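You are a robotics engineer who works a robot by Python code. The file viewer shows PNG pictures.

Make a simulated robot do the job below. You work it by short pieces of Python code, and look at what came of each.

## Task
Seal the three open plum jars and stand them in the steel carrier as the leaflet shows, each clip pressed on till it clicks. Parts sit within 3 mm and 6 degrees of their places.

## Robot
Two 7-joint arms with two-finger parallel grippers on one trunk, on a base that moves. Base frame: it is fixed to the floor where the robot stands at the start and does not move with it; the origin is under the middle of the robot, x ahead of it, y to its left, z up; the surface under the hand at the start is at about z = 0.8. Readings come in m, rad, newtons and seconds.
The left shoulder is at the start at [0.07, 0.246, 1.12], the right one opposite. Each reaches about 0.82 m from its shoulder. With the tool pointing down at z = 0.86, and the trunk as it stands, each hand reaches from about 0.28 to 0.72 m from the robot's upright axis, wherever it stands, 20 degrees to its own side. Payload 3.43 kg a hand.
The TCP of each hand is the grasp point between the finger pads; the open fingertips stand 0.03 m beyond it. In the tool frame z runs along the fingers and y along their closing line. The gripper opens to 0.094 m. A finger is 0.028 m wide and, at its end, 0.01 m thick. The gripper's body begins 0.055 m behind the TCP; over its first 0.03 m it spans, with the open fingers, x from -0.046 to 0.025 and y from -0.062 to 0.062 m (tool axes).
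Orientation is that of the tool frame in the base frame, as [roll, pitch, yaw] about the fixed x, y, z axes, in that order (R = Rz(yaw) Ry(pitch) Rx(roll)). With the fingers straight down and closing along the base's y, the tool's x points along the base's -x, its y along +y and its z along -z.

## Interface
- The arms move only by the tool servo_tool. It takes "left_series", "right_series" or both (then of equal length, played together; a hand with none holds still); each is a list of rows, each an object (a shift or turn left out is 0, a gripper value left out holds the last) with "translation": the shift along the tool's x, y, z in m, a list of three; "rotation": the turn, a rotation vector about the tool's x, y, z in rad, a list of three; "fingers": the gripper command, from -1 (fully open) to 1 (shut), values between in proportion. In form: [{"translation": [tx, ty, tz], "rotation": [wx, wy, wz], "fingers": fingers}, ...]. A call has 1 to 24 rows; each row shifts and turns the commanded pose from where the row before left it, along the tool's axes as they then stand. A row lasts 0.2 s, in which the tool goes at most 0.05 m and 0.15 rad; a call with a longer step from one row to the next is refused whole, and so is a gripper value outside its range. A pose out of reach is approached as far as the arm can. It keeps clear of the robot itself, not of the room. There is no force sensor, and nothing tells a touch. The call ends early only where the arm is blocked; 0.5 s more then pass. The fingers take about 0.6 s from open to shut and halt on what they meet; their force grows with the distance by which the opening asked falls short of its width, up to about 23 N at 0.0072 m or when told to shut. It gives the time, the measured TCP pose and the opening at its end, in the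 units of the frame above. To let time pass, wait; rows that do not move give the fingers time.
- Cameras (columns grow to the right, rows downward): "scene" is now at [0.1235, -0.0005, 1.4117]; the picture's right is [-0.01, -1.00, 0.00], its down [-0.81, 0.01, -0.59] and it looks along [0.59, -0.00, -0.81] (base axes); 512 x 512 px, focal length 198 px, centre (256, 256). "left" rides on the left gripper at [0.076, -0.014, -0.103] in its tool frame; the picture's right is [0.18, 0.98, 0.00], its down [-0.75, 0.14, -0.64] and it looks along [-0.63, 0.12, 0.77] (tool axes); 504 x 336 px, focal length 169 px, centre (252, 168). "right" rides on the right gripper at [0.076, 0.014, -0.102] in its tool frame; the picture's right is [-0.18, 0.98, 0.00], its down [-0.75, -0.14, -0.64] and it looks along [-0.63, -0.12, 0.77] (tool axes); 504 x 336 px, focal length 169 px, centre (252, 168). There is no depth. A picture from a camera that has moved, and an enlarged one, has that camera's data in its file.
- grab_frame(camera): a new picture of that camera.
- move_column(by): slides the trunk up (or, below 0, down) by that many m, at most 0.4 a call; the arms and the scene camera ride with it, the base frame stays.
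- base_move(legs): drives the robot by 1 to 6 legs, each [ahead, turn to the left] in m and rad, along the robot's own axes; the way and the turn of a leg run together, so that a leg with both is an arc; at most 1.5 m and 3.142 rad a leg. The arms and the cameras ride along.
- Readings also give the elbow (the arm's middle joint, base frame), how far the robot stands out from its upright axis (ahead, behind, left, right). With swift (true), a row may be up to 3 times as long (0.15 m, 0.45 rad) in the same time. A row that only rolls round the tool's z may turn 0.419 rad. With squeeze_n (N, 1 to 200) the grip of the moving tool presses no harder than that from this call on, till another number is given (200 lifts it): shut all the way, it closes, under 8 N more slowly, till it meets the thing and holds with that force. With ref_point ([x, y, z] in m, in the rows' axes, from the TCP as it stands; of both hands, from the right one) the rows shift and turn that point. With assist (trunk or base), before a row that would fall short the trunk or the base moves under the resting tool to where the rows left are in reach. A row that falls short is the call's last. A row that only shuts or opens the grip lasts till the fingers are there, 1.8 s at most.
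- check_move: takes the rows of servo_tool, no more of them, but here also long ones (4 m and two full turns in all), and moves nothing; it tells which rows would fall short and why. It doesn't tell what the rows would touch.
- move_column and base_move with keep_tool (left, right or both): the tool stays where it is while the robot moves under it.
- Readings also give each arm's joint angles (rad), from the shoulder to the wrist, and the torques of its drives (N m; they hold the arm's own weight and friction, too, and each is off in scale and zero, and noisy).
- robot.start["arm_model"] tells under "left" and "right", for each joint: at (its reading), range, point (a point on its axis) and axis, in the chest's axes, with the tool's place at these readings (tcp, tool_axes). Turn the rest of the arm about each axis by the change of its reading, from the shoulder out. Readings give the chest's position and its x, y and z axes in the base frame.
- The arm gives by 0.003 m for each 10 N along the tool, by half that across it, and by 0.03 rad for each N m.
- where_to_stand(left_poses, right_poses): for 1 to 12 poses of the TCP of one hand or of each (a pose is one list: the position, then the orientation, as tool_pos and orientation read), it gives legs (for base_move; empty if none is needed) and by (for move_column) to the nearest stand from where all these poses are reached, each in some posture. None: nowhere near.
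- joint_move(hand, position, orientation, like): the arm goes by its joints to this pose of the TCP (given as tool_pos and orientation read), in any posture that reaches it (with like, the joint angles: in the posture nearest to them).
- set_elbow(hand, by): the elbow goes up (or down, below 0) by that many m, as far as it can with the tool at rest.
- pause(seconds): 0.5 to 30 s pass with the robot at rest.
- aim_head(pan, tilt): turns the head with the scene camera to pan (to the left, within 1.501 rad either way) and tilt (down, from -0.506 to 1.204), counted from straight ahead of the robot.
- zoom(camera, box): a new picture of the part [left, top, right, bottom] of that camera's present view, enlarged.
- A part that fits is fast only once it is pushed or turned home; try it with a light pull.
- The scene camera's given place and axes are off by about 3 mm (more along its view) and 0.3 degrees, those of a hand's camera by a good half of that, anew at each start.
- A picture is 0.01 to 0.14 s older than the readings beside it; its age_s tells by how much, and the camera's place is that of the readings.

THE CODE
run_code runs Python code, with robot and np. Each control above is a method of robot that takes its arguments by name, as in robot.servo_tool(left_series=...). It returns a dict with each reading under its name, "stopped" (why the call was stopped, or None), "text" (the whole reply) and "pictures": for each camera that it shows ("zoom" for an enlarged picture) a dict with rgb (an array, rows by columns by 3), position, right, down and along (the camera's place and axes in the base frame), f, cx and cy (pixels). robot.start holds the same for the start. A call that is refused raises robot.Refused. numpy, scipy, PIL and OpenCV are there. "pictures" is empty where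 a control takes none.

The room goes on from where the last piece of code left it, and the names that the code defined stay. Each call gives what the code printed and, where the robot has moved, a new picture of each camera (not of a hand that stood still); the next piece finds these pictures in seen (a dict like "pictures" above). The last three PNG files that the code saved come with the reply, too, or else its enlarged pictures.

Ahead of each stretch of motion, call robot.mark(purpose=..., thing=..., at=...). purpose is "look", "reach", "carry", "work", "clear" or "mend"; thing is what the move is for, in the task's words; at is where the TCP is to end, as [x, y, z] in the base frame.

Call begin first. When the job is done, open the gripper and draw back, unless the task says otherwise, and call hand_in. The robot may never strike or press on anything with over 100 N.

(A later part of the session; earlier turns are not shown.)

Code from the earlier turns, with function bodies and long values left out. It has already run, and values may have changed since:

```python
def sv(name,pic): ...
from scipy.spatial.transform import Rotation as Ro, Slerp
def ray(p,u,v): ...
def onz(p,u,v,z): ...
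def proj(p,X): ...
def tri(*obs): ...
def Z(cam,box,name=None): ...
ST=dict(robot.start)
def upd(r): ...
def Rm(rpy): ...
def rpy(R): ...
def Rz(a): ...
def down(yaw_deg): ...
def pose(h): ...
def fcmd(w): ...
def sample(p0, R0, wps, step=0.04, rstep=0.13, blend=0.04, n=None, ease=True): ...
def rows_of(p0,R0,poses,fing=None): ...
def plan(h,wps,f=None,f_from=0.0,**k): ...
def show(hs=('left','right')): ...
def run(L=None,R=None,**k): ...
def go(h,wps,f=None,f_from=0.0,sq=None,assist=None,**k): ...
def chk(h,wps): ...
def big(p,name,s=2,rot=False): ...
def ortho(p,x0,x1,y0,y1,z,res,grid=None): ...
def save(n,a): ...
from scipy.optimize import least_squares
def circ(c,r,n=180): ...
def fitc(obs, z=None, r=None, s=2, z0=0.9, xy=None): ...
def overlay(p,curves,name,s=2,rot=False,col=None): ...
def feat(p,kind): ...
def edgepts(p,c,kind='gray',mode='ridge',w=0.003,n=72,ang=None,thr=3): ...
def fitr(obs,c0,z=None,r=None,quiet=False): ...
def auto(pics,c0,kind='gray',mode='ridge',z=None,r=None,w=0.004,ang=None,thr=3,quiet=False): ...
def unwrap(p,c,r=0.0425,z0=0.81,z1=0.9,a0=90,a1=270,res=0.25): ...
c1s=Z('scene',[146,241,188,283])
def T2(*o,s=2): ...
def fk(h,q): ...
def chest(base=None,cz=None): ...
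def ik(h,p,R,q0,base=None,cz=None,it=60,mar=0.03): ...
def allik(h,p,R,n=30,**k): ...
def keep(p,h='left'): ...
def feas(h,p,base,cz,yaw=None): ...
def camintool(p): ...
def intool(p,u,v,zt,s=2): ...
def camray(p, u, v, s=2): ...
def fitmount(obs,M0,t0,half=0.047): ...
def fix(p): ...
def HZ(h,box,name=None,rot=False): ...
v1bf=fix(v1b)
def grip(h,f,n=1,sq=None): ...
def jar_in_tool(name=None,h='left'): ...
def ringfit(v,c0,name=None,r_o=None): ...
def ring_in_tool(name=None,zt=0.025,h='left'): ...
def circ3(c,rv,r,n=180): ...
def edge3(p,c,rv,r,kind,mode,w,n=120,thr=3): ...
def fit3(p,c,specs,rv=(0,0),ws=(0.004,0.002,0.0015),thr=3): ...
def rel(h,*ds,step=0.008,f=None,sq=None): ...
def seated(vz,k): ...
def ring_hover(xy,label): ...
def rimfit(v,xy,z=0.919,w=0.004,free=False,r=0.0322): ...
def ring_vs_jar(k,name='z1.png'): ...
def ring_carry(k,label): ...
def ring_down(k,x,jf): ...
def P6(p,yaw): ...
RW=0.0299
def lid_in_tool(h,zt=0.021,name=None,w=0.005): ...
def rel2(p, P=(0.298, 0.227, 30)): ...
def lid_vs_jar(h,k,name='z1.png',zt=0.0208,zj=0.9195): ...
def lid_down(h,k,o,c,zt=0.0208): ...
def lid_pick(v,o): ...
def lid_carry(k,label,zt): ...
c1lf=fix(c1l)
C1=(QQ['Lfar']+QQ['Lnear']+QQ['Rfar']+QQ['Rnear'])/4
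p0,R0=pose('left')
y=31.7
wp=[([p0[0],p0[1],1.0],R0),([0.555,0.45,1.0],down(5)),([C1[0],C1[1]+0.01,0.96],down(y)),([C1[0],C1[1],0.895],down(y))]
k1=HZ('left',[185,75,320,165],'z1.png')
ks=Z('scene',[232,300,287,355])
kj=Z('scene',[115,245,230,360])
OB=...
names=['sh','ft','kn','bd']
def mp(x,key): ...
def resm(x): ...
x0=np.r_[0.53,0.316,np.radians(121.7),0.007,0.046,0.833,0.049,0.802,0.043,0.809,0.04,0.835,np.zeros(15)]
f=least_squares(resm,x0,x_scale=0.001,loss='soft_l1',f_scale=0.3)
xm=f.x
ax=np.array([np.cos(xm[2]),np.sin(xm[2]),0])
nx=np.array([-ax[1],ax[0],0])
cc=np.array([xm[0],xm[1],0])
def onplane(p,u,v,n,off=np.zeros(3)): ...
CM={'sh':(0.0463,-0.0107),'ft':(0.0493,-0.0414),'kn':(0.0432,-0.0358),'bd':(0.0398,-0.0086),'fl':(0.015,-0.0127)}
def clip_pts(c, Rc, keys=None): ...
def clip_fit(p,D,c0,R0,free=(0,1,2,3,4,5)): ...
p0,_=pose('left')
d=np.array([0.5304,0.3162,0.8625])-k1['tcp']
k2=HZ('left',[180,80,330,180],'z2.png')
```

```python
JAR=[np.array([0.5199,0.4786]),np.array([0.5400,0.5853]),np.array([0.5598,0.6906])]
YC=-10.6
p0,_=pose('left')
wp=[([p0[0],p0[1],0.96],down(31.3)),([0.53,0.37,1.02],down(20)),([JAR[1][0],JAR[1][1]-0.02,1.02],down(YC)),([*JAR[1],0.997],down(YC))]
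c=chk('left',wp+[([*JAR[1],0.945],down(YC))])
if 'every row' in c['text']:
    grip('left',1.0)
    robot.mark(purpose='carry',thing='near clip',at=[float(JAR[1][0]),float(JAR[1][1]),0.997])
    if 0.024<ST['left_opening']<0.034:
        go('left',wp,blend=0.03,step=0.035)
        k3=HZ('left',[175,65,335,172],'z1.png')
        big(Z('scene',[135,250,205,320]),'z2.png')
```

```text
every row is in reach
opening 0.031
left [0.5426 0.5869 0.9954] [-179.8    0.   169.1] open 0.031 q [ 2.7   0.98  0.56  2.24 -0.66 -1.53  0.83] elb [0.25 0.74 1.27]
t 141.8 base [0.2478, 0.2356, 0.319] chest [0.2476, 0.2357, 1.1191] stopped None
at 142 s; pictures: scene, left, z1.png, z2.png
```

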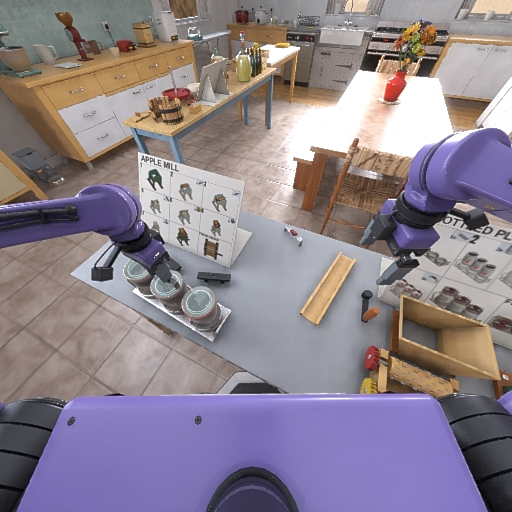

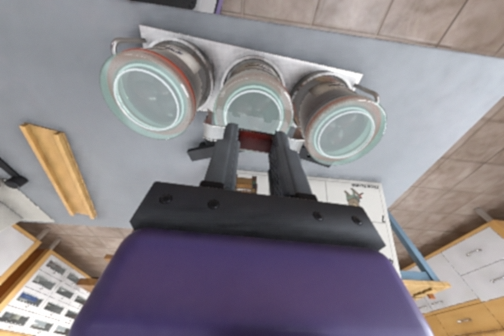

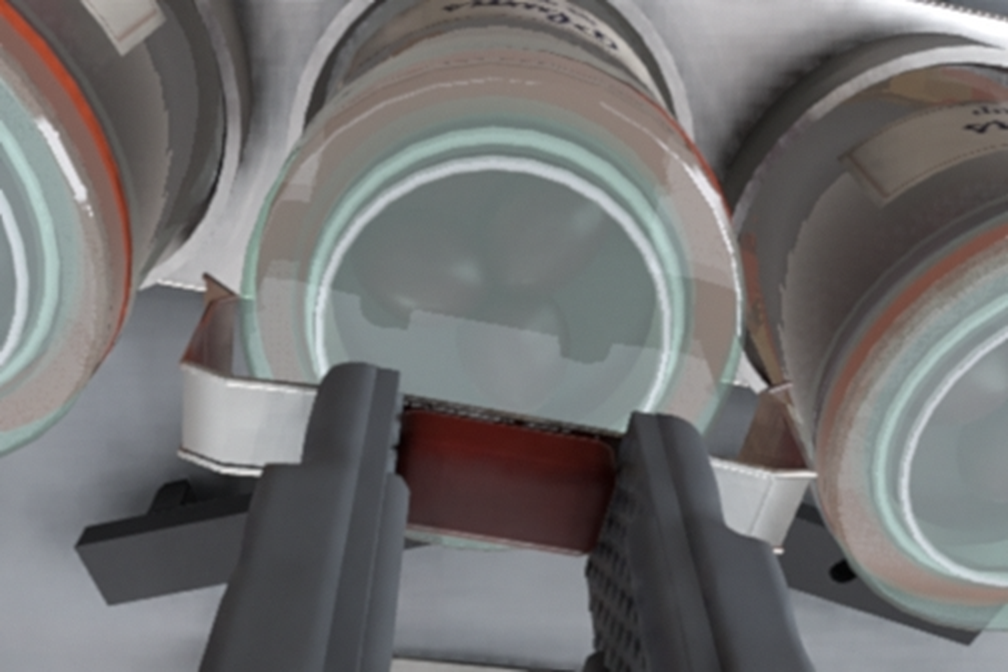

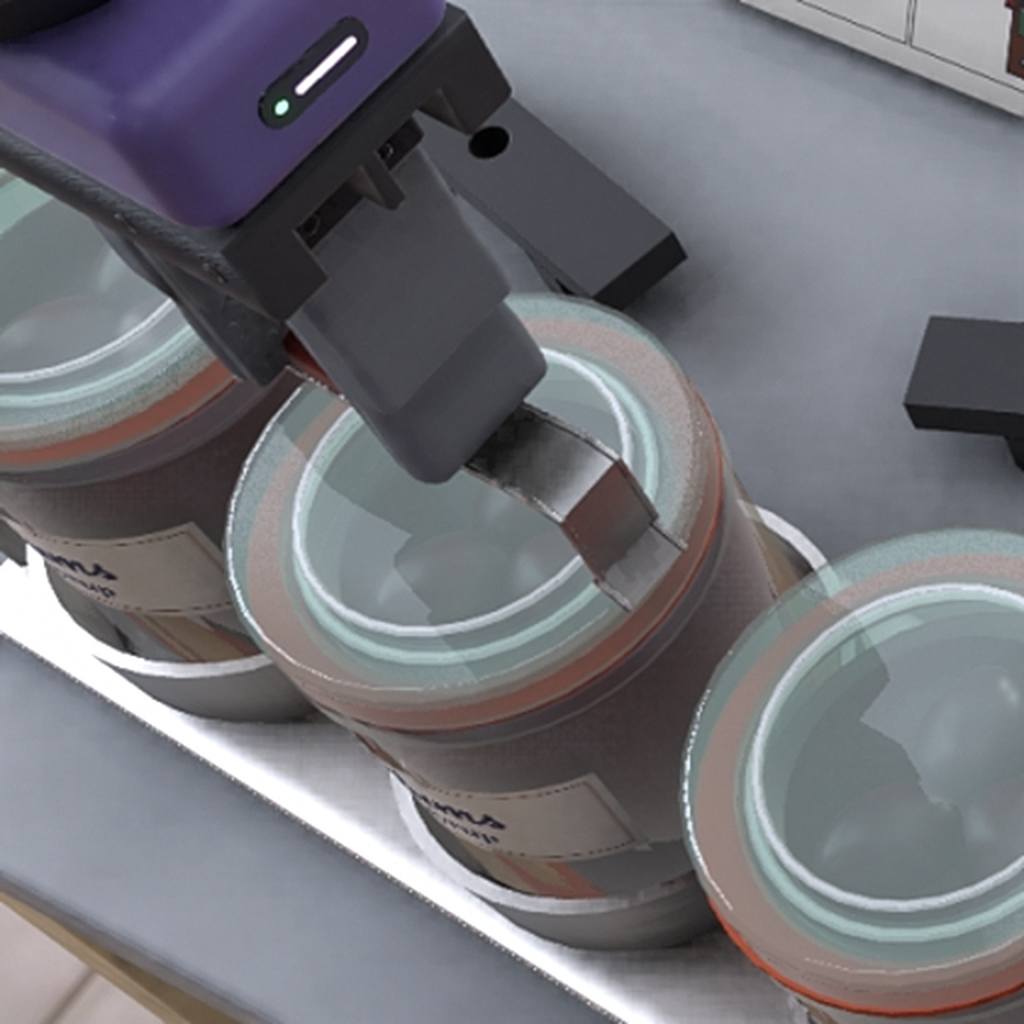

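```python
ksB=Z('scene',[135,250,205,320])
RC=Rz(np.radians(79.4)); AX=RC[:,0]; NX=RC[:,1]
c0=k3['tcp']+k3['R']@[0,0,0.022]
D={('ft',-1,1):(205,274),('kn',-1,1):(238,296),('sh',-1,1):(181,362),('sh',-1,-1):(179,453),('bd',-1,1):(228,379),('sh',1,1):(814,474),('ft',1,1):(790,384),('kn',1,1):(760,393),('bd',1,1):(770,473),('sh',1,-1):(783,549)}
cc_,Rc_=clip_fit(k3,D,c0,RC); print('in tool',k3['R'].T@(cc_-k3['tcp']),np.degrees(rpy(k3['R'].T@Rc_)))
c3_,R3_=clip_fit(k3,D,c0,RC,free=(0,1,2,5))
D2={('ft',-1,1):(185,195),('kn',-1,1):(223,217),('sh',-1,1):(160,290),('sh',-1,-1):(159,385),('bd',-1,1):(208,306),('sh',1,1):(841,409),('ft',1,1):(814,311),('kn',1,1):(781,321),('bd',1,1):(794,408)}
a_,b_=clip_fit(k2,D2,np.array([0.5304,0.3162,0.8417]),Rz(np.radians(121.3)));print('before grip, in tool',k2['R'].T@(a_-k2['tcp']),np.degrees(rpy(k2['R'].T@b_)))
kw=HZ('left',[95,20,395,220])
lids=[auto([kw],[*JAR[i],0.925,RW],r=RW,z=0.925,w=0.003,thr=1.5) for i in range(3)]
lidsf=[auto([kw],lids[i],r=RW,w=0.002,thr=1.5) for i in (0,2)]
lb=auto([k3],lids[1],r=RW,w=0.002,thr=1.5,ang=[(70,270)])
overlay(k3,[clip_pts(cc_,Rc_),circ(lb,RW)],'z1.png')
ls=auto([ksB],[JAR[1][0]-0.002,JAR[1][1]+0.004,0.925,RW],r=RW,z=0.925,w=0.004,thr=1.5);off=ls[:3]-np.r_[lids[1][:2],0.925];print('scene offset',off)
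overlay(ksB,[clip_pts(cc_+off,Rc_),circ(ls,RW)],'z2.png')
print('lid - clip along, across',(lids[1][:3]-cc_)@AX,(lids[1][:3]-cc_)@NX,(lb[:3]-cc_)@AX,(lb[:3]-cc_)@NX)
```

```text
clip top [0.542  0.5861 0.9721] rpy [ 0.  -0.2 79.1] rms 0.22
in tool [-0.0002 -0.0002  0.0232] [-179.8933    0.4102   90.0625]
clip top [0.542  0.5862 0.9722] rpy [ 0.  0. 79.] rms 0.22
clip top [0.531  0.3166 0.8409] rpy [  0.5  -0.5 121.6] rms 0.15
before grip, in tool [-0.0003 -0.      0.0227] [-179.5768    0.6638   90.005 ]
circle [0.5218 0.4777 0.925  0.0299] n [72] med mm 0.13
circle [0.5403 0.5854 0.925  0.0299] n [48] med mm 0.08
circle [0.5612 0.6928 0.925  0.0299] n [72] med mm 0.20
circle [0.5215 0.4781 0.9257 0.0299] n [72] med mm 0.07
circle [0.5604 0.6919 0.9266 0.0299] n [72] med mm 0.07
circle [0.5401 0.5854 0.9257 0.0299] n [41] med mm 0.07
circle [0.539  0.5901 0.925  0.0299] n [54] med mm 0.17
scene offset [-0.0013  0.0047  0.    ]
lid - clip along, across -0.0010319804913739021 0.0015948314261618325 -0.0010585132319503227 0.0017782484799433991
at 142 s; pictures: z1.png, z2.png
```

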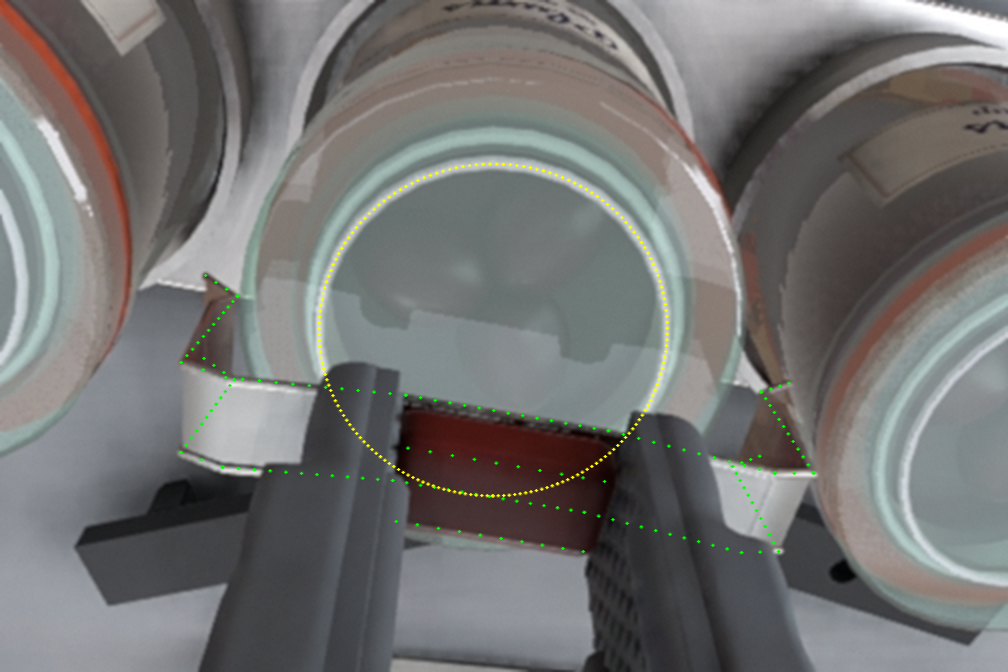

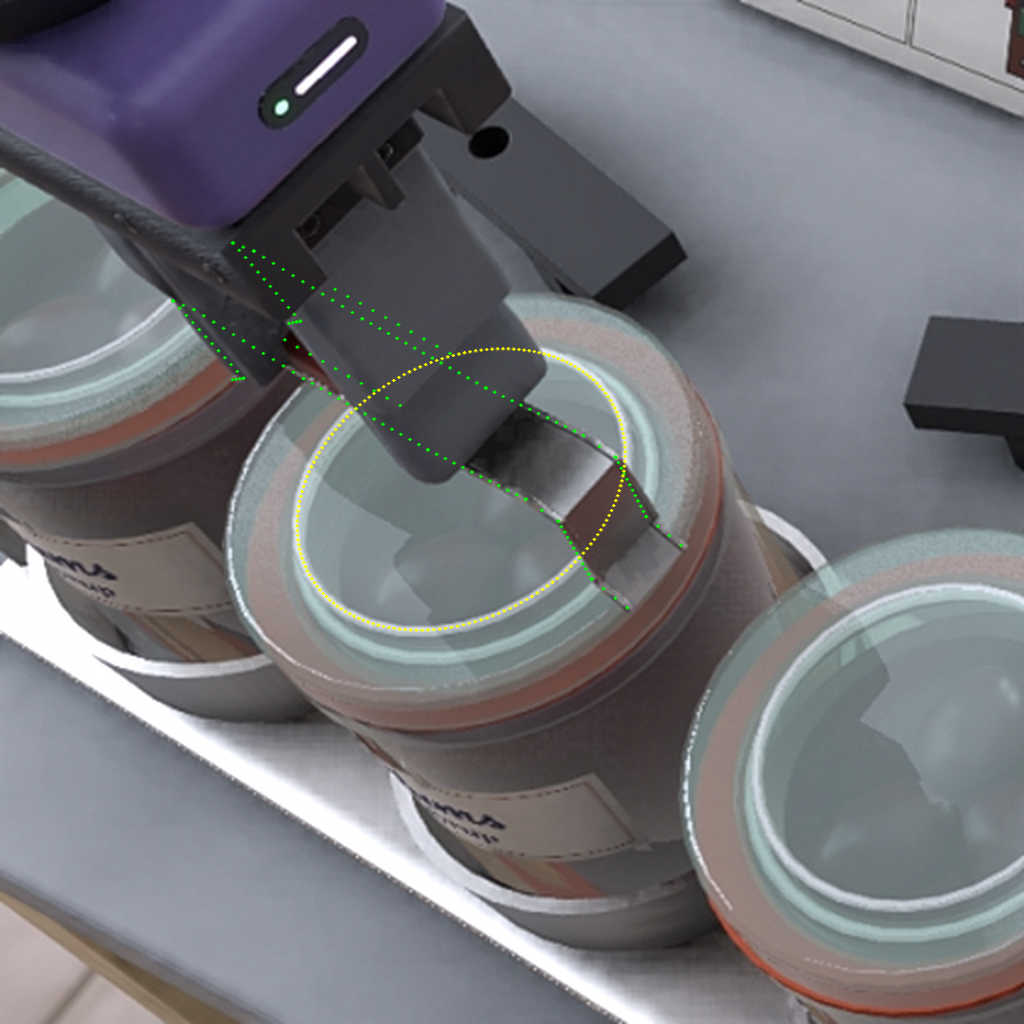

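```python
tC=k3['R'].T@(cc_-k3['tcp']); RtC=k3['R'].T@Rc_
def clipview(h,k,tC,RtC,name='z1.png',sbox=None):
    v=HZ(h,[175,72,335,179]); c=v['tcp']+v['R']@tC; R=v['R']@RtC
    near=np.degrees(np.arctan2(*(np.array(v['position'])-v['tcp'])[[1,0]]))%360
    l=auto([v],[*JAR[k],0.9255,RW],r=RW,z=0.9255,w=0.003,thr=1.5,ang=[(near-75,near+75)],quiet=True)
    l2=auto([v],l,r=RW,w=0.0015,thr=1.5,ang=[(near-80,near+80)])
    overlay(v,[clip_pts(c,R),circ(l,RW)],name); print('clip top',c,'lid-clip along %.4f across %.4f'%((l[:3]-c)@AX,(l[:3]-c)@NX),'torq',ST[h+'_joint torques'])
    if sbox: big(Z('scene',sbox),'z2.png')
    return v,c,l
print(ST['left_joint torques'])
robot.mark(purpose='work',thing='clip on the middle jar',at=[float(JAR[1][0]),float(JAR[1][1]),0.962])
zc=pose('left')[0][2]
rel('left',[-0.0017,-0.0007,-0.002],[0,0,-0.014],step=0.004); zc-=0.016; print('cmd z',zc)
v,c,l=clipview('left',1,tC,RtC,sbox=[135,250,205,320])
```

```text
[9.76, -4.4, 6.29, -3.09, -0.1, 0.0, 0.12]
left [0.5404 0.5857 0.9808] [-179.8    0.   169.1] open 0.031 q [ 2.66  0.99  0.56  2.26 -0.72 -1.5   0.84] elb [0.26 0.74 1.26]
t 143.4 base [0.2479, 0.2356, 0.319] chest [0.2477, 0.2358, 1.1196] stopped None
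cmd z 0.9793999999999999
circle [0.5398 0.5855 0.9249 0.0299] n [32] med mm 0.03
clip top [0.5397 0.5849 0.9568] lid-clip along 0.0006 across 0.0001 torq [9.12, -3.95, 6.62, -2.36, -0.11, 0.06, 0.13]
at 143 s; pictures: scene, left, z1.png, z2.png
```

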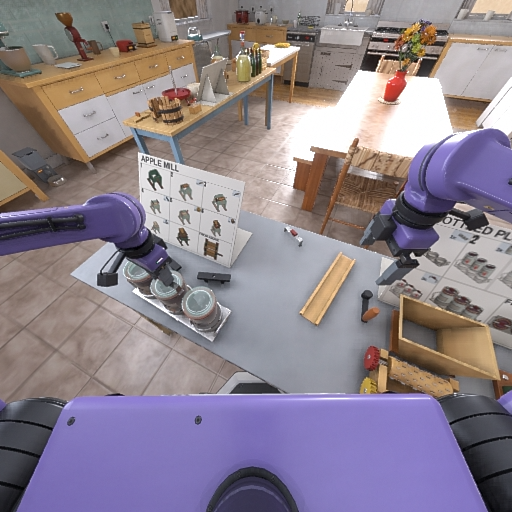

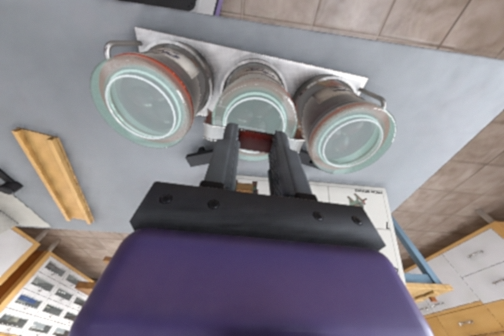

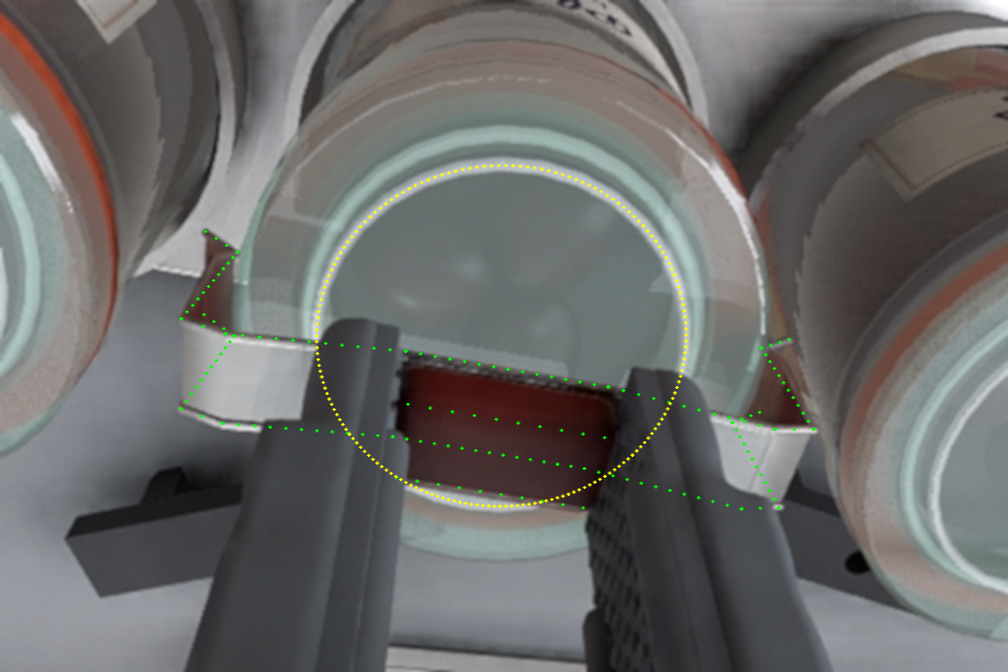

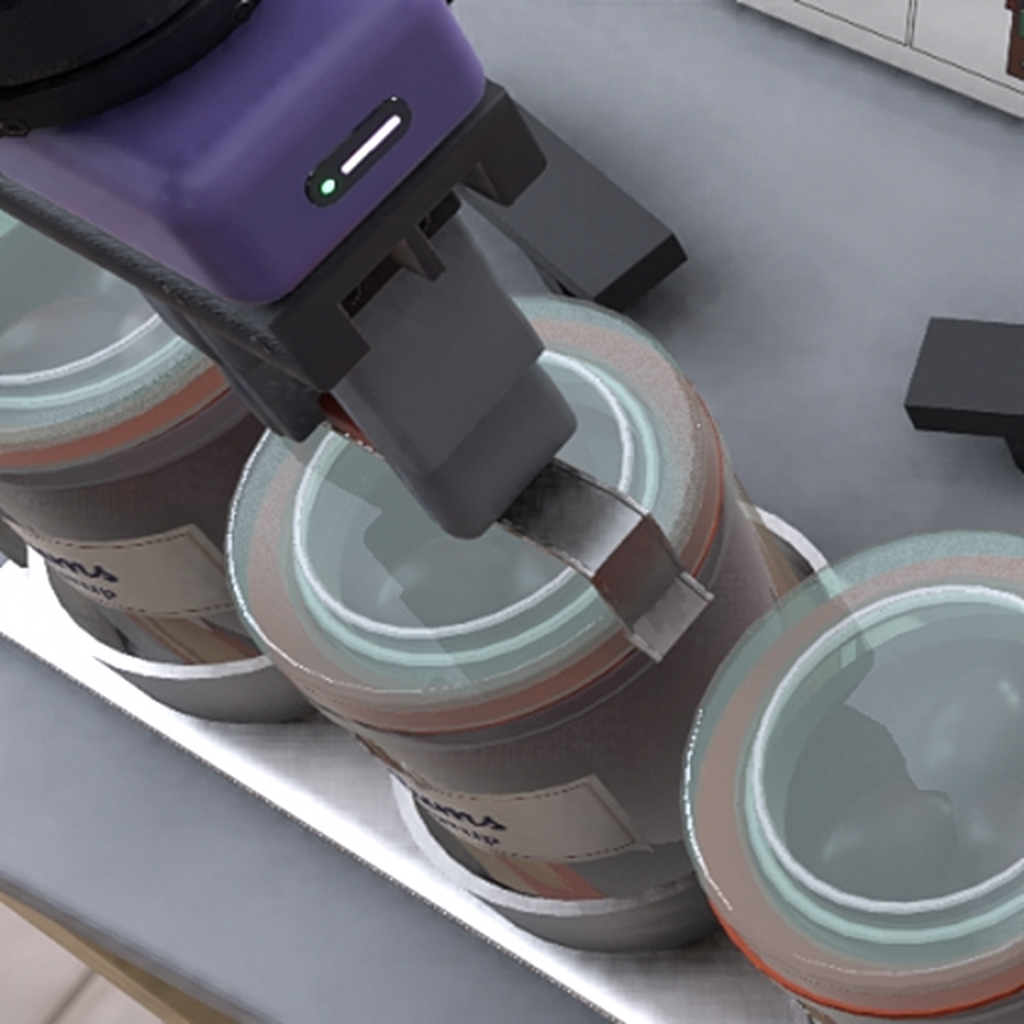

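```python
rel('left',[0.0001,0.0004,-0.010],[0,0,-0.011],step=0.004); zc-=0.021; print('cmd z',zc)
v,c,l=clipview('left',1,tC,RtC,sbox=[135,250,205,320])
```

```text
left [0.539  0.5864 0.9617] [-179.9    0.1  169.1] open 0.031 q [ 2.62  0.99  0.55  2.27 -0.79 -1.45  0.84] elb [0.26 0.75 1.25]
t 145.1 base [0.2479, 0.2356, 0.319] chest [0.2463, 0.234, 1.119] stopped None
cmd z 0.9583999999999999
circle [0.5399 0.5853 0.9233 0.0299] n [32] med mm 0.04
clip top [0.5395 0.5852 0.9385] lid-clip along -0.0000 across 0.0003 torq [5.78, -4.79, 4.38, -1.72, 0.05, 0.17, 0.08]
at 145 s; pictures: scene, left, z1.png, z2.png
```

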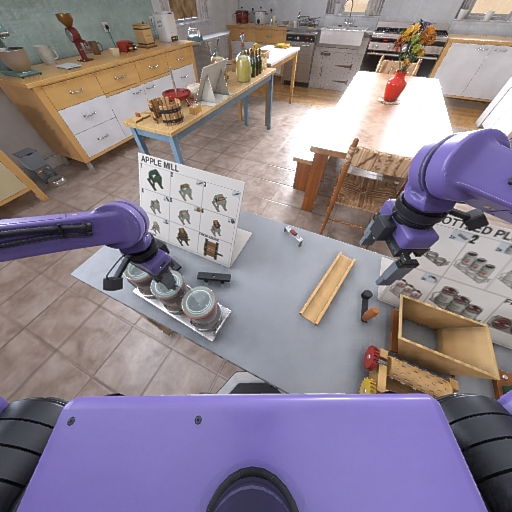

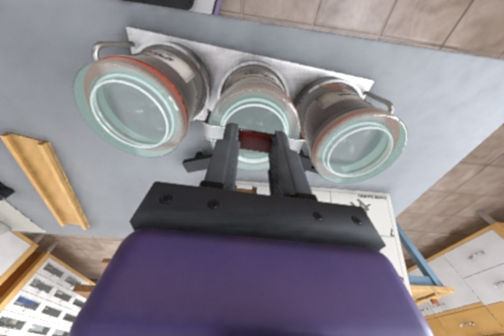

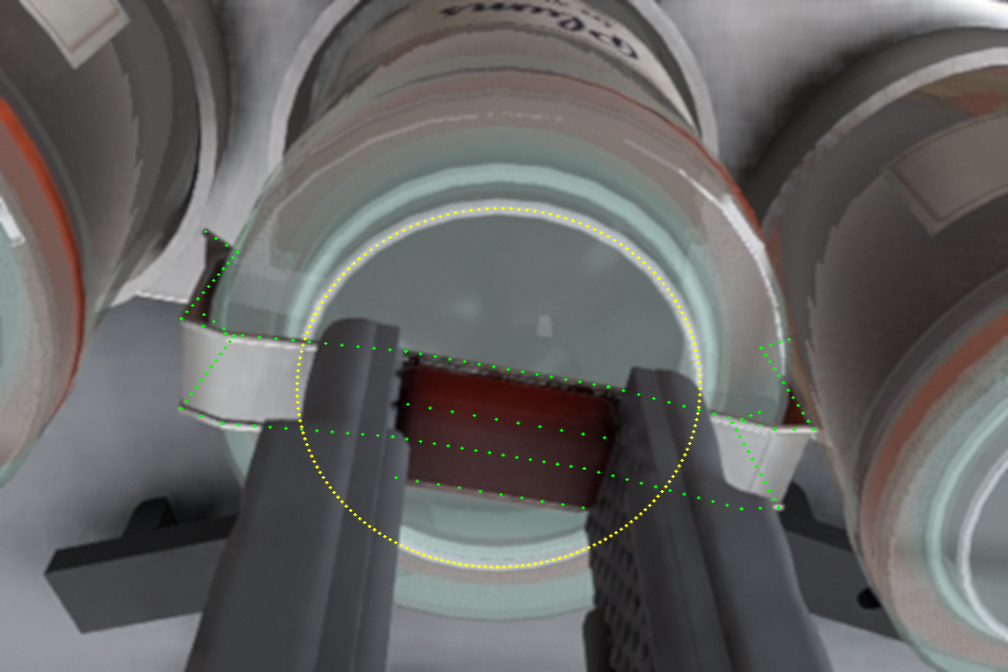

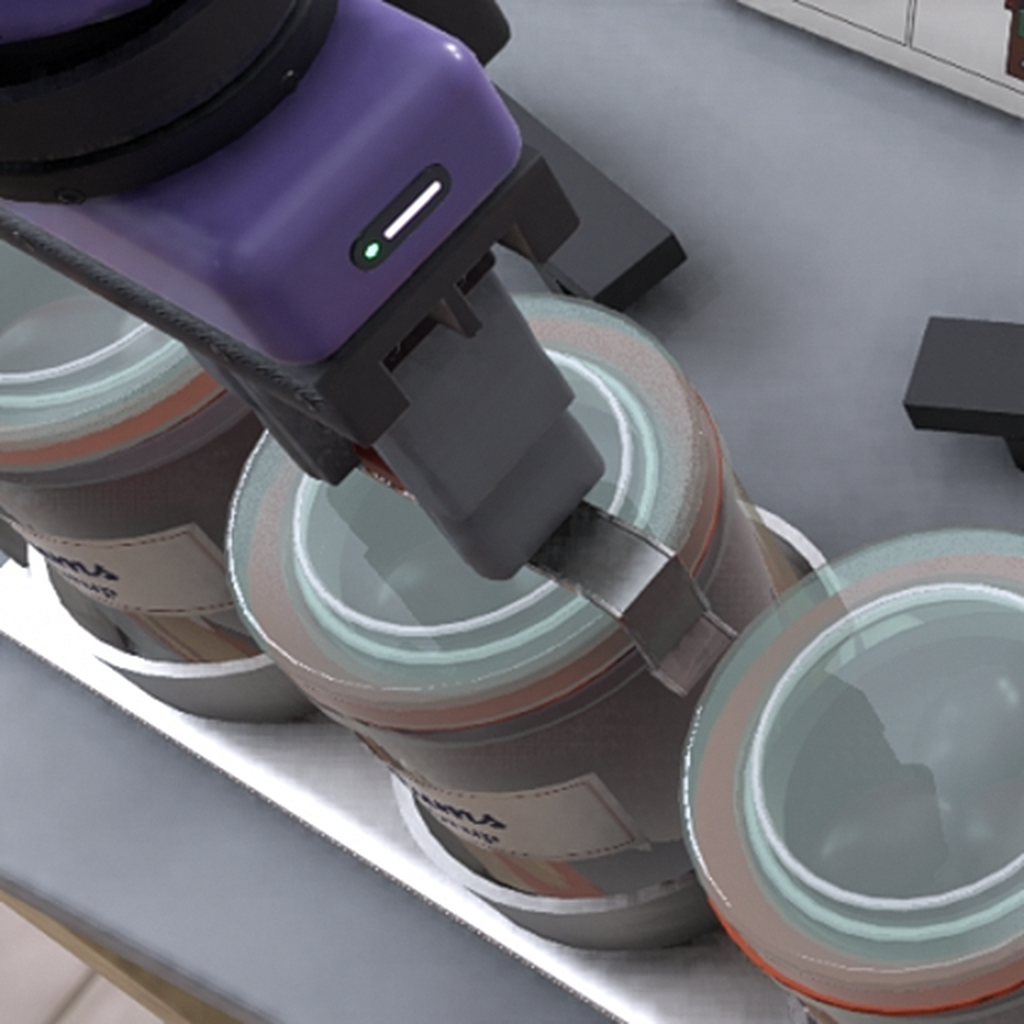

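```python
upd(robot.servo_tool(left_series=[{'translation':[0,0,0.0025]}]*2)); show(['left']); zc-=0.005; print('cmd z',zc)
v,c,l=clipview('left',1,tC,RtC,sbox=[135,250,205,320])
lf=auto([v],l,r=RW,w=0.0015,thr=1.5,ang=[(90,250),(325,375)]); print('lid in tool',v['R'].T@(lf[:3]-v['tcp']))
```

```text
left [0.5388 0.5862 0.9615] [179.9   0.3 169.1] open 0.031 q [ 2.62  0.99  0.55  2.27 -0.8  -1.44  0.84] elb [0.26 0.75 1.26]
t 145.8 base [0.2478, 0.2356, 0.319] chest [0.2461, 0.2346, 1.1198] stopped None
cmd z 0.9533999999999999
circle [0.5398 0.5858 0.9227 0.0299] n [32] med mm 0.06
clip top [0.5394 0.5857 0.9376] lid-clip along -0.0001 across 0.0005 torq [2.82, -4.1, 1.21, 1.23, 0.59, 0.58, 0.17]
circle [0.5392 0.5857 0.9246 0.0299] n [42] med mm 0.08
lid in tool [ 0.0001 -0.0003  0.0362]
at 146 s; pictures: scene, z1.png, z2.png
```

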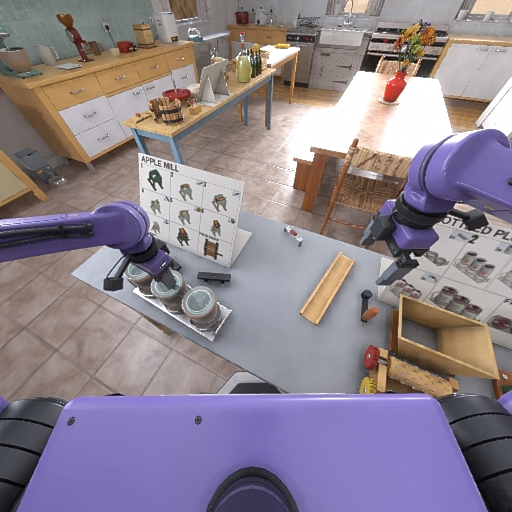

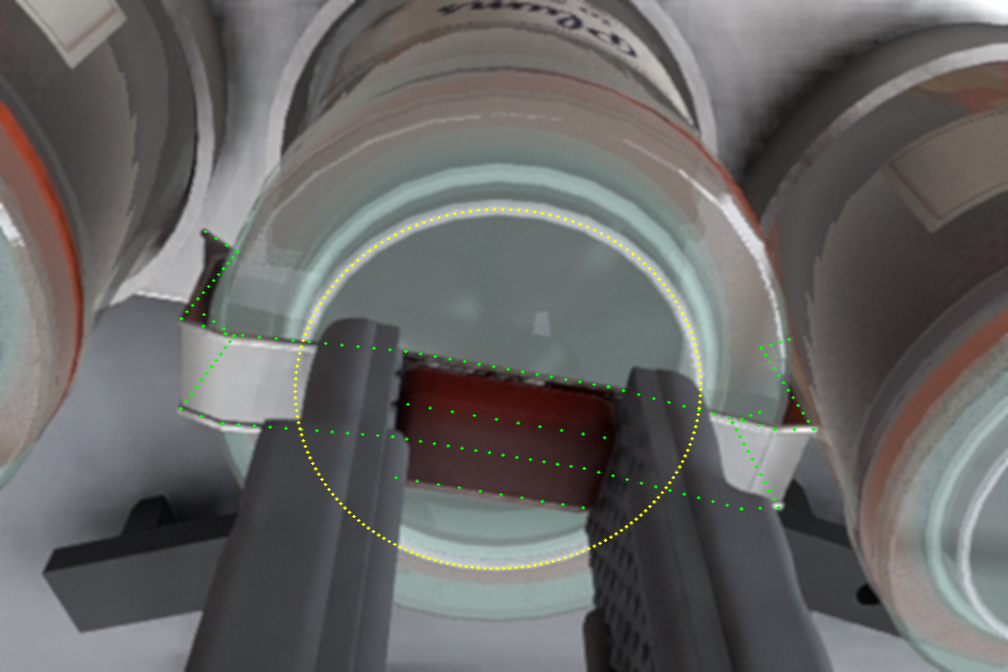

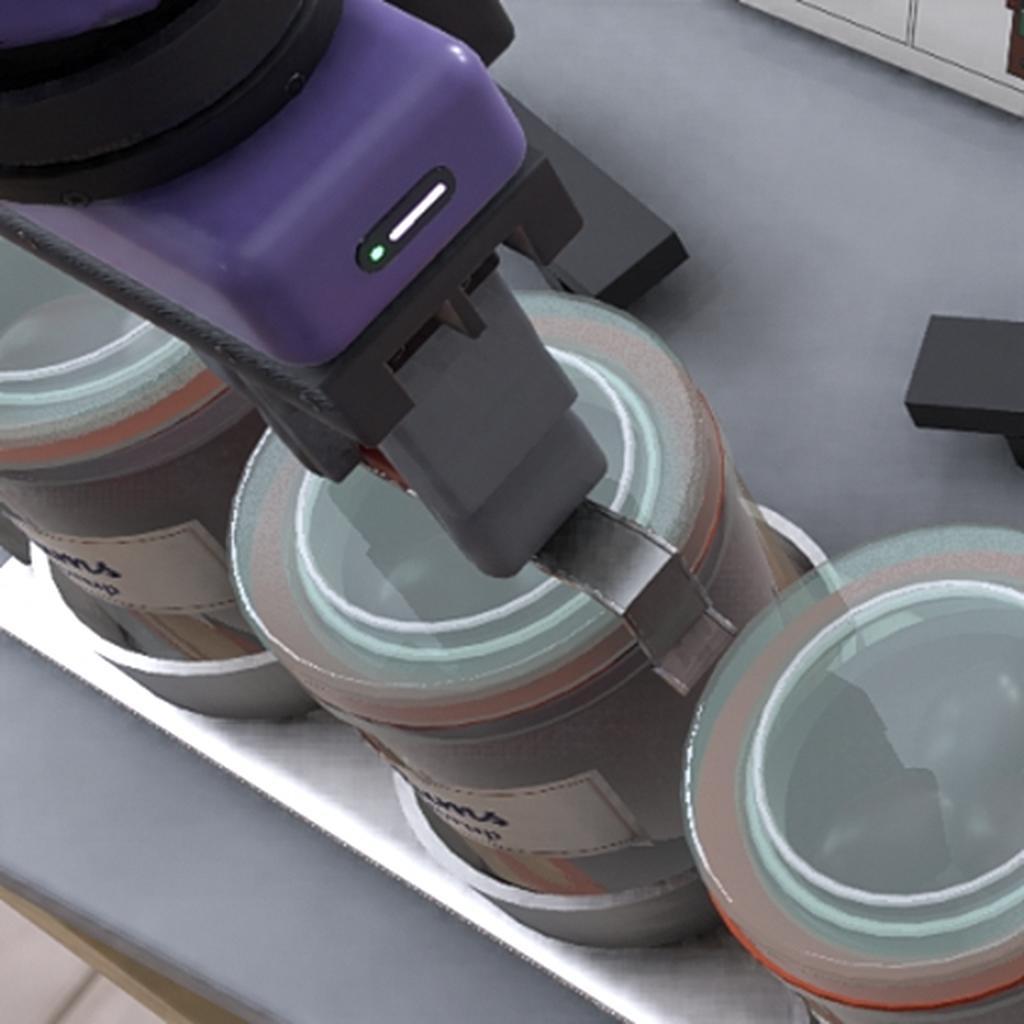

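```python
def lid_tool(h,k,name='z1.png'):
    v=HZ(h,[175,72,335,179]); near=np.degrees(np.arctan2(*(np.array(v['position'])-v['tcp'])[[1,0]]))%360
    c0=v['tcp']+v['R']@[0,0,0.037]
    l=auto([v],[*c0,RW],r=RW,w=0.003,thr=1.5,ang=[(near-75,near+75),(near+155,near+205)],quiet=True)
    l=auto([v],l,r=RW,w=0.0015,thr=1.5,ang=[(near-78,near+78),(near+155,near+205)])
    print('lid in tool',v['R'].T@(l[:3]-v['tcp'])); overlay(v,[circ(l,RW)],name); return v,l
vpre,_=lid_tool('left',1,None)
upd(robot.servo_tool(left_series=[{'translation':[0,0,-0.004]}]*3)); show(['left']); zc+=0.012; print('cmd z',zc,ST['left_joint torques'])
vpost,_=lid_tool('left',1)
save('z2.png',np.vstack([vpre['rgb'],vpost['rgb']]).astype('uint8'))
big(Z('scene',[135,250,205,320]),'z3.png')
```

```text
circle [0.5392 0.5857 0.9246 0.0299] n [41] med mm 0.07
lid in tool [ 0.0001 -0.0003  0.0362]
left [0.5388 0.5865 0.9617] [-179.9    0.1  169.1] open 0.0309 q [ 2.64  0.99  0.54  2.28 -0.78 -1.44  0.84] elb [0.26 0.75 1.26]
t 146.8 base [0.2479, 0.2356, 0.319] chest [0.249, 0.2354, 1.1197] stopped None
cmd z 0.9653999999999999 [11.06, -5.01, 8.01, -3.77, 0.13, -0.04, 0.06]
circle [0.5392 0.5856 0.9249 0.0299] n [41] med mm 0.07
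lid in tool [ 0.     -0.0002  0.0362]
at 147 s; pictures: scene, z1.png, z2.png, z3.png
```

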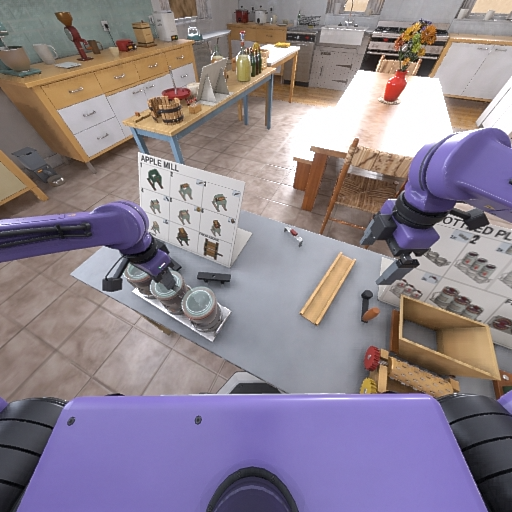

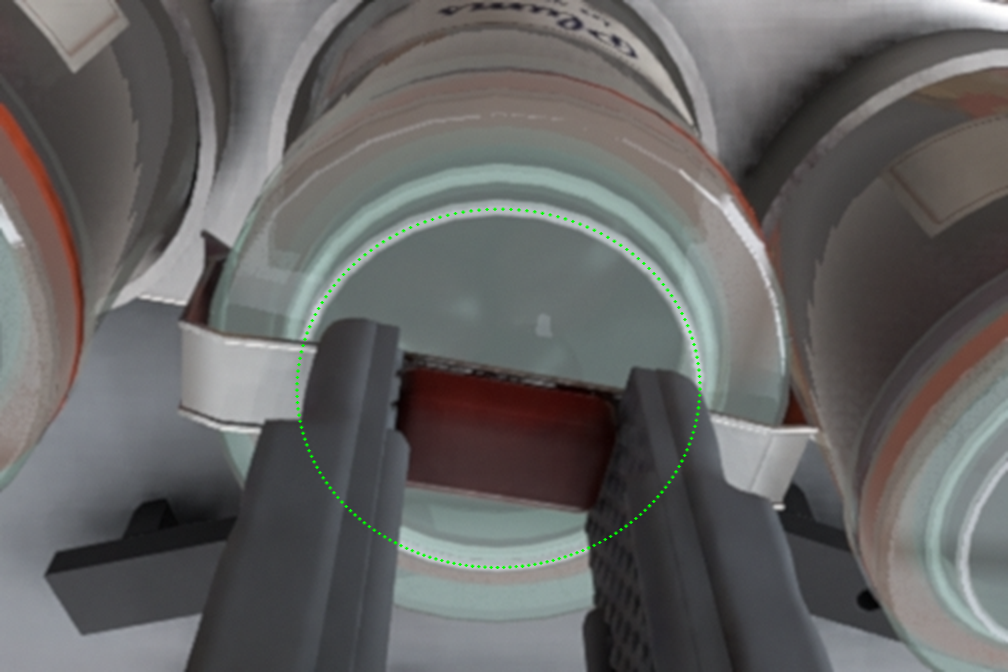

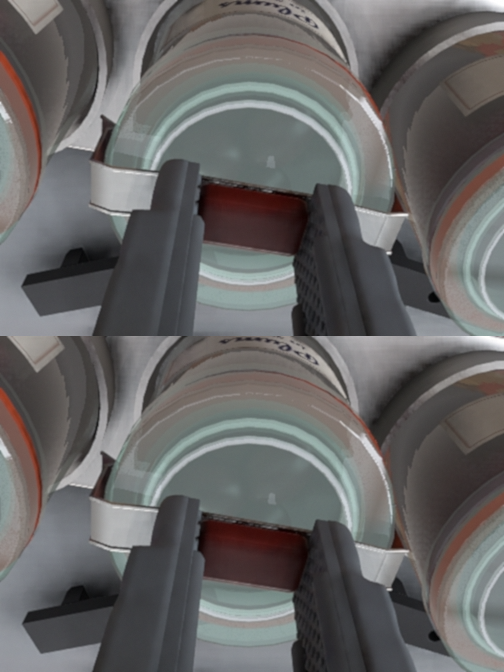

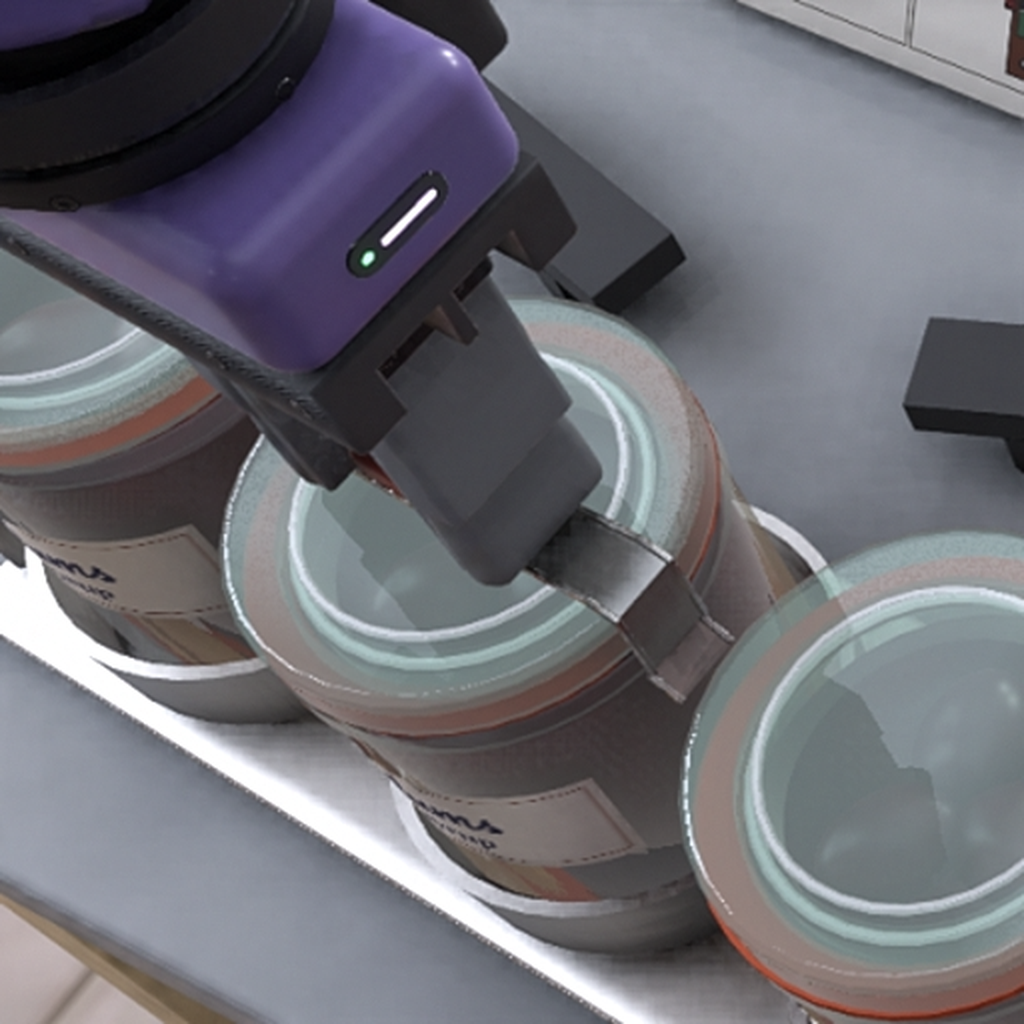

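```python
upd(robot.servo_tool(left_series=[{'translation':[0,0,-0.003]}])); show(['left']); zc+=0.003; print('cmd z',zc,ST['left_joint torques'])
vpost,_=lid_tool('left',1)
big(Z('scene',[135,250,205,320]),'z3.png')
```

```text
left [0.539  0.5863 0.9649] [-179.7   -0.1  169.2] open 0.0309 q [ 2.64  0.99  0.54  2.27 -0.77 -1.45  0.84] elb [0.26 0.74 1.26]
t 147.3 base [0.2478, 0.2356, 0.319] chest [0.2489, 0.2354, 1.1201] stopped None
cmd z 0.9683999999999999 [12.61, -4.91, 8.91, -3.93, -0.02, -0.03, 0.11]
circle [0.5395 0.5854 0.9282 0.0299] n [41] med mm 0.05
lid in tool [-0.     -0.0002  0.0365]
at 147 s; pictures: scene, left, z1.png, z3.png
```

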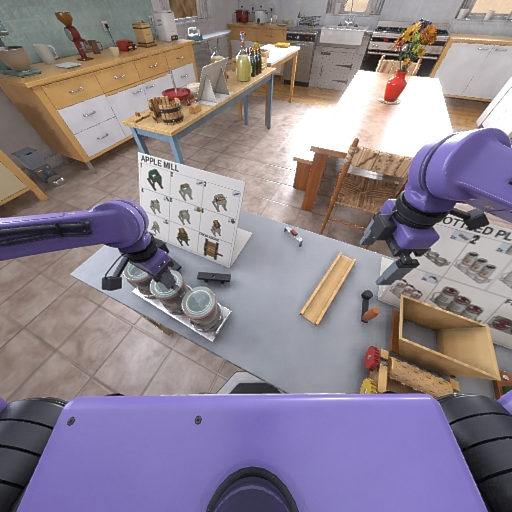

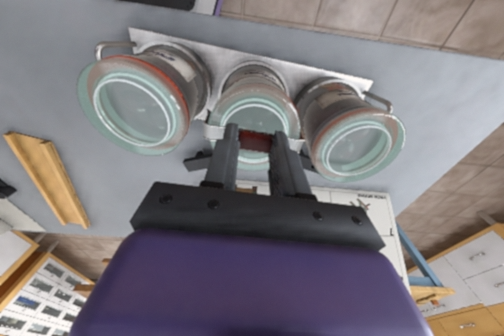

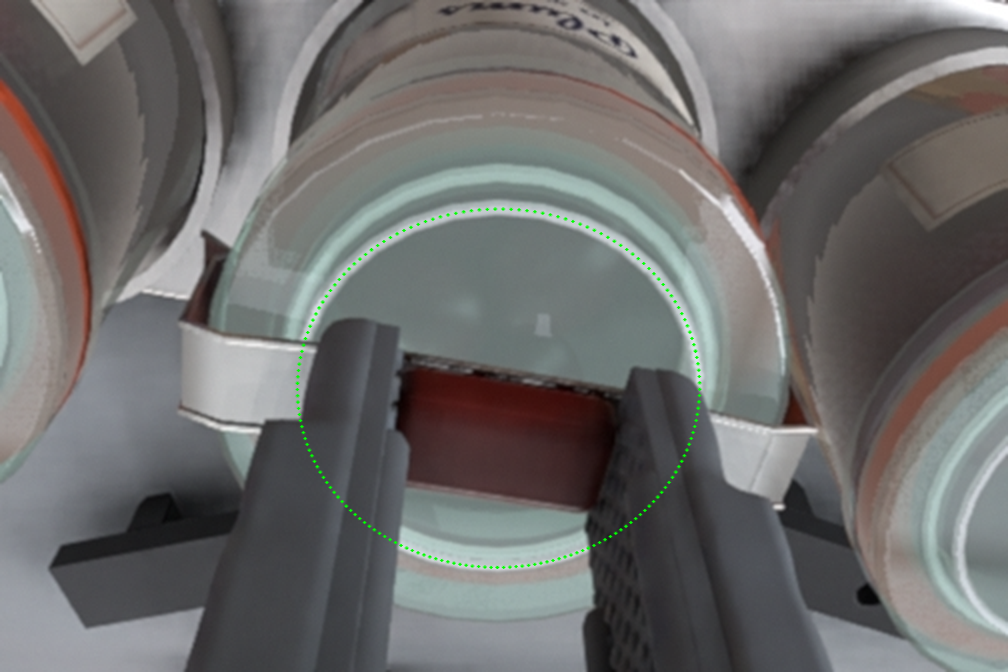

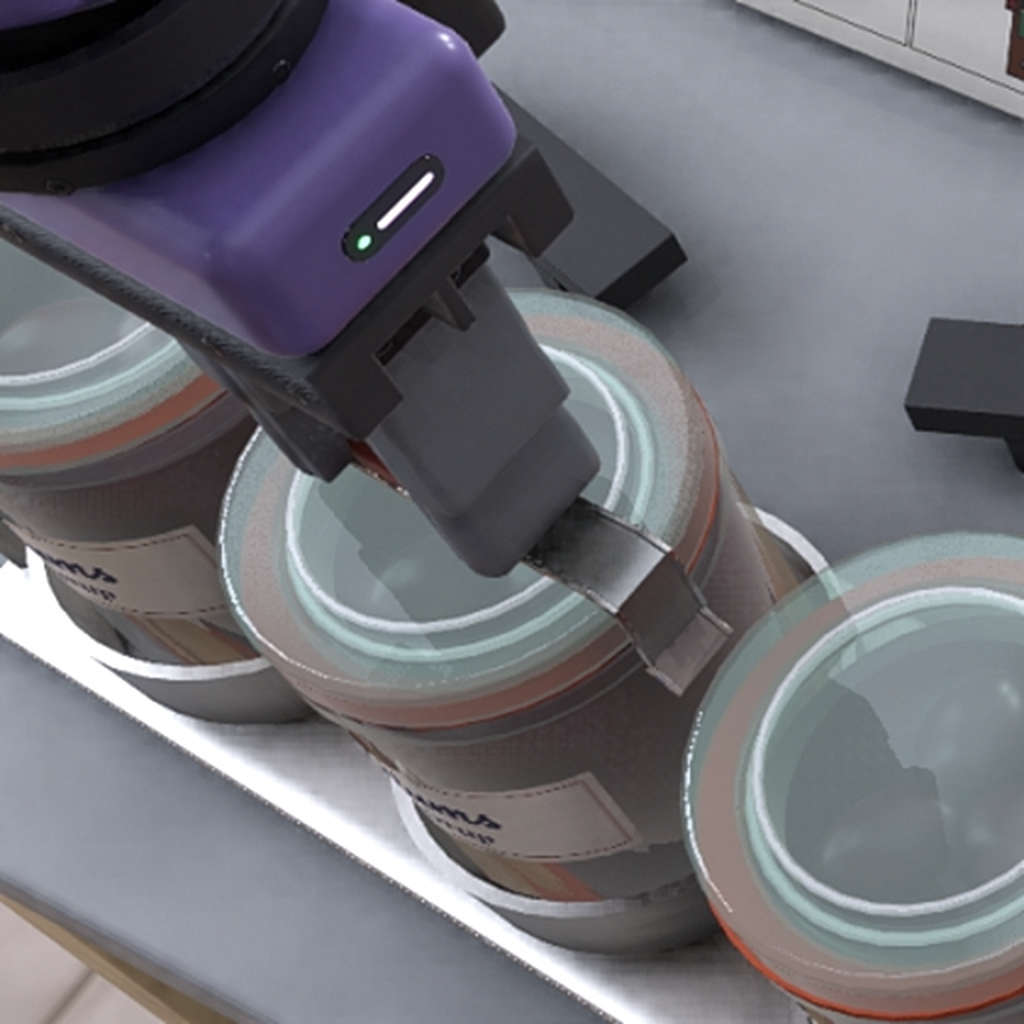

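```python
upd(robot.servo_tool(left_series=[{'translation':[0,0,0.004]}]*2)); show(['left'])
p0,R0=pose('left')
robot.mark(purpose='clear',thing='clip on the middle jar',at=[float(p0[0]),float(p0[1]),1.02])
grip('left',fcmd(0.046))
go('left',[([p0[0],p0[1],1.02],R0)],step=0.025)
kB=HZ('left',[100,20,400,220],'z1.png')
robot.mark(purpose='reach',thing='far clip',at=[0.915,0.2955,0.863])
r=upd(robot.base_move(legs=[[0.0,float(np.radians(-11)-ST['robot x, y, heading'][2])]])); show()
C2=np.array([0.9153,0.2955]); YC2=-37.8
wpL=[([0.85,0.31,0.98],down(YC2)),([*C2,0.94],down(YC2)),([*C2,0.895],down(YC2))]
chk('left',wpL+[([*C2,0.862],down(YC2))])
wpR=[([0.50,-0.38,1.085],down(83)),([0.44,-0.545,1.07],down(83)),([0.4385,-0.535,1.0],down(83)),([0.4385,-0.533,0.90],down(83))]
chk('right',wpR+[([0.4385,-0.533,0.862],down(83))]);
```

```text
left [0.5382 0.586  0.9625] [179.9   0.1 169.3] open 0.0309 q [ 2.62  0.99  0.55  2.27 -0.79 -1.45  0.85] elb [0.26 0.75 1.25]
t 148.1 base [0.2478, 0.2356, 0.319] chest [0.2475, 0.2348, 1.1198] stopped None
opening 0.0451
left [0.5396 0.5851 1.0169] [-179.7   -0.2  169.1] open 0.0459 q [ 2.74  0.99  0.6   2.23 -0.59 -1.61  0.86] elb [0.25 0.74 1.27]
t 150.0 base [0.2478, 0.2356, 0.319] chest [0.2477, 0.235, 1.1194] stopped None
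left [0.6732 0.4029 1.018 ] [-179.8   -0.3  140.4] open 0.0459 q [ 2.74  0.99  0.6   2.23 -0.59 -1.61  0.86] elb [0.49 0.68 1.27]
right [ 0.5624 -0.0896  1.0807] [ 179.9   -0.1 -100.6] open 0.0941 q [ 2.6   1.22  0.97  2.21 -0.38 -2.1   0.06] elb [ 0.3  -0.29  1.22]
t 152.0 base [0.2447, 0.2343, -0.177] chest [0.2476, 0.2359, 1.1191] stopped None
every row is in reach
every row is in reach
at 152 s; pictures: scene, right, left, z1.png
```

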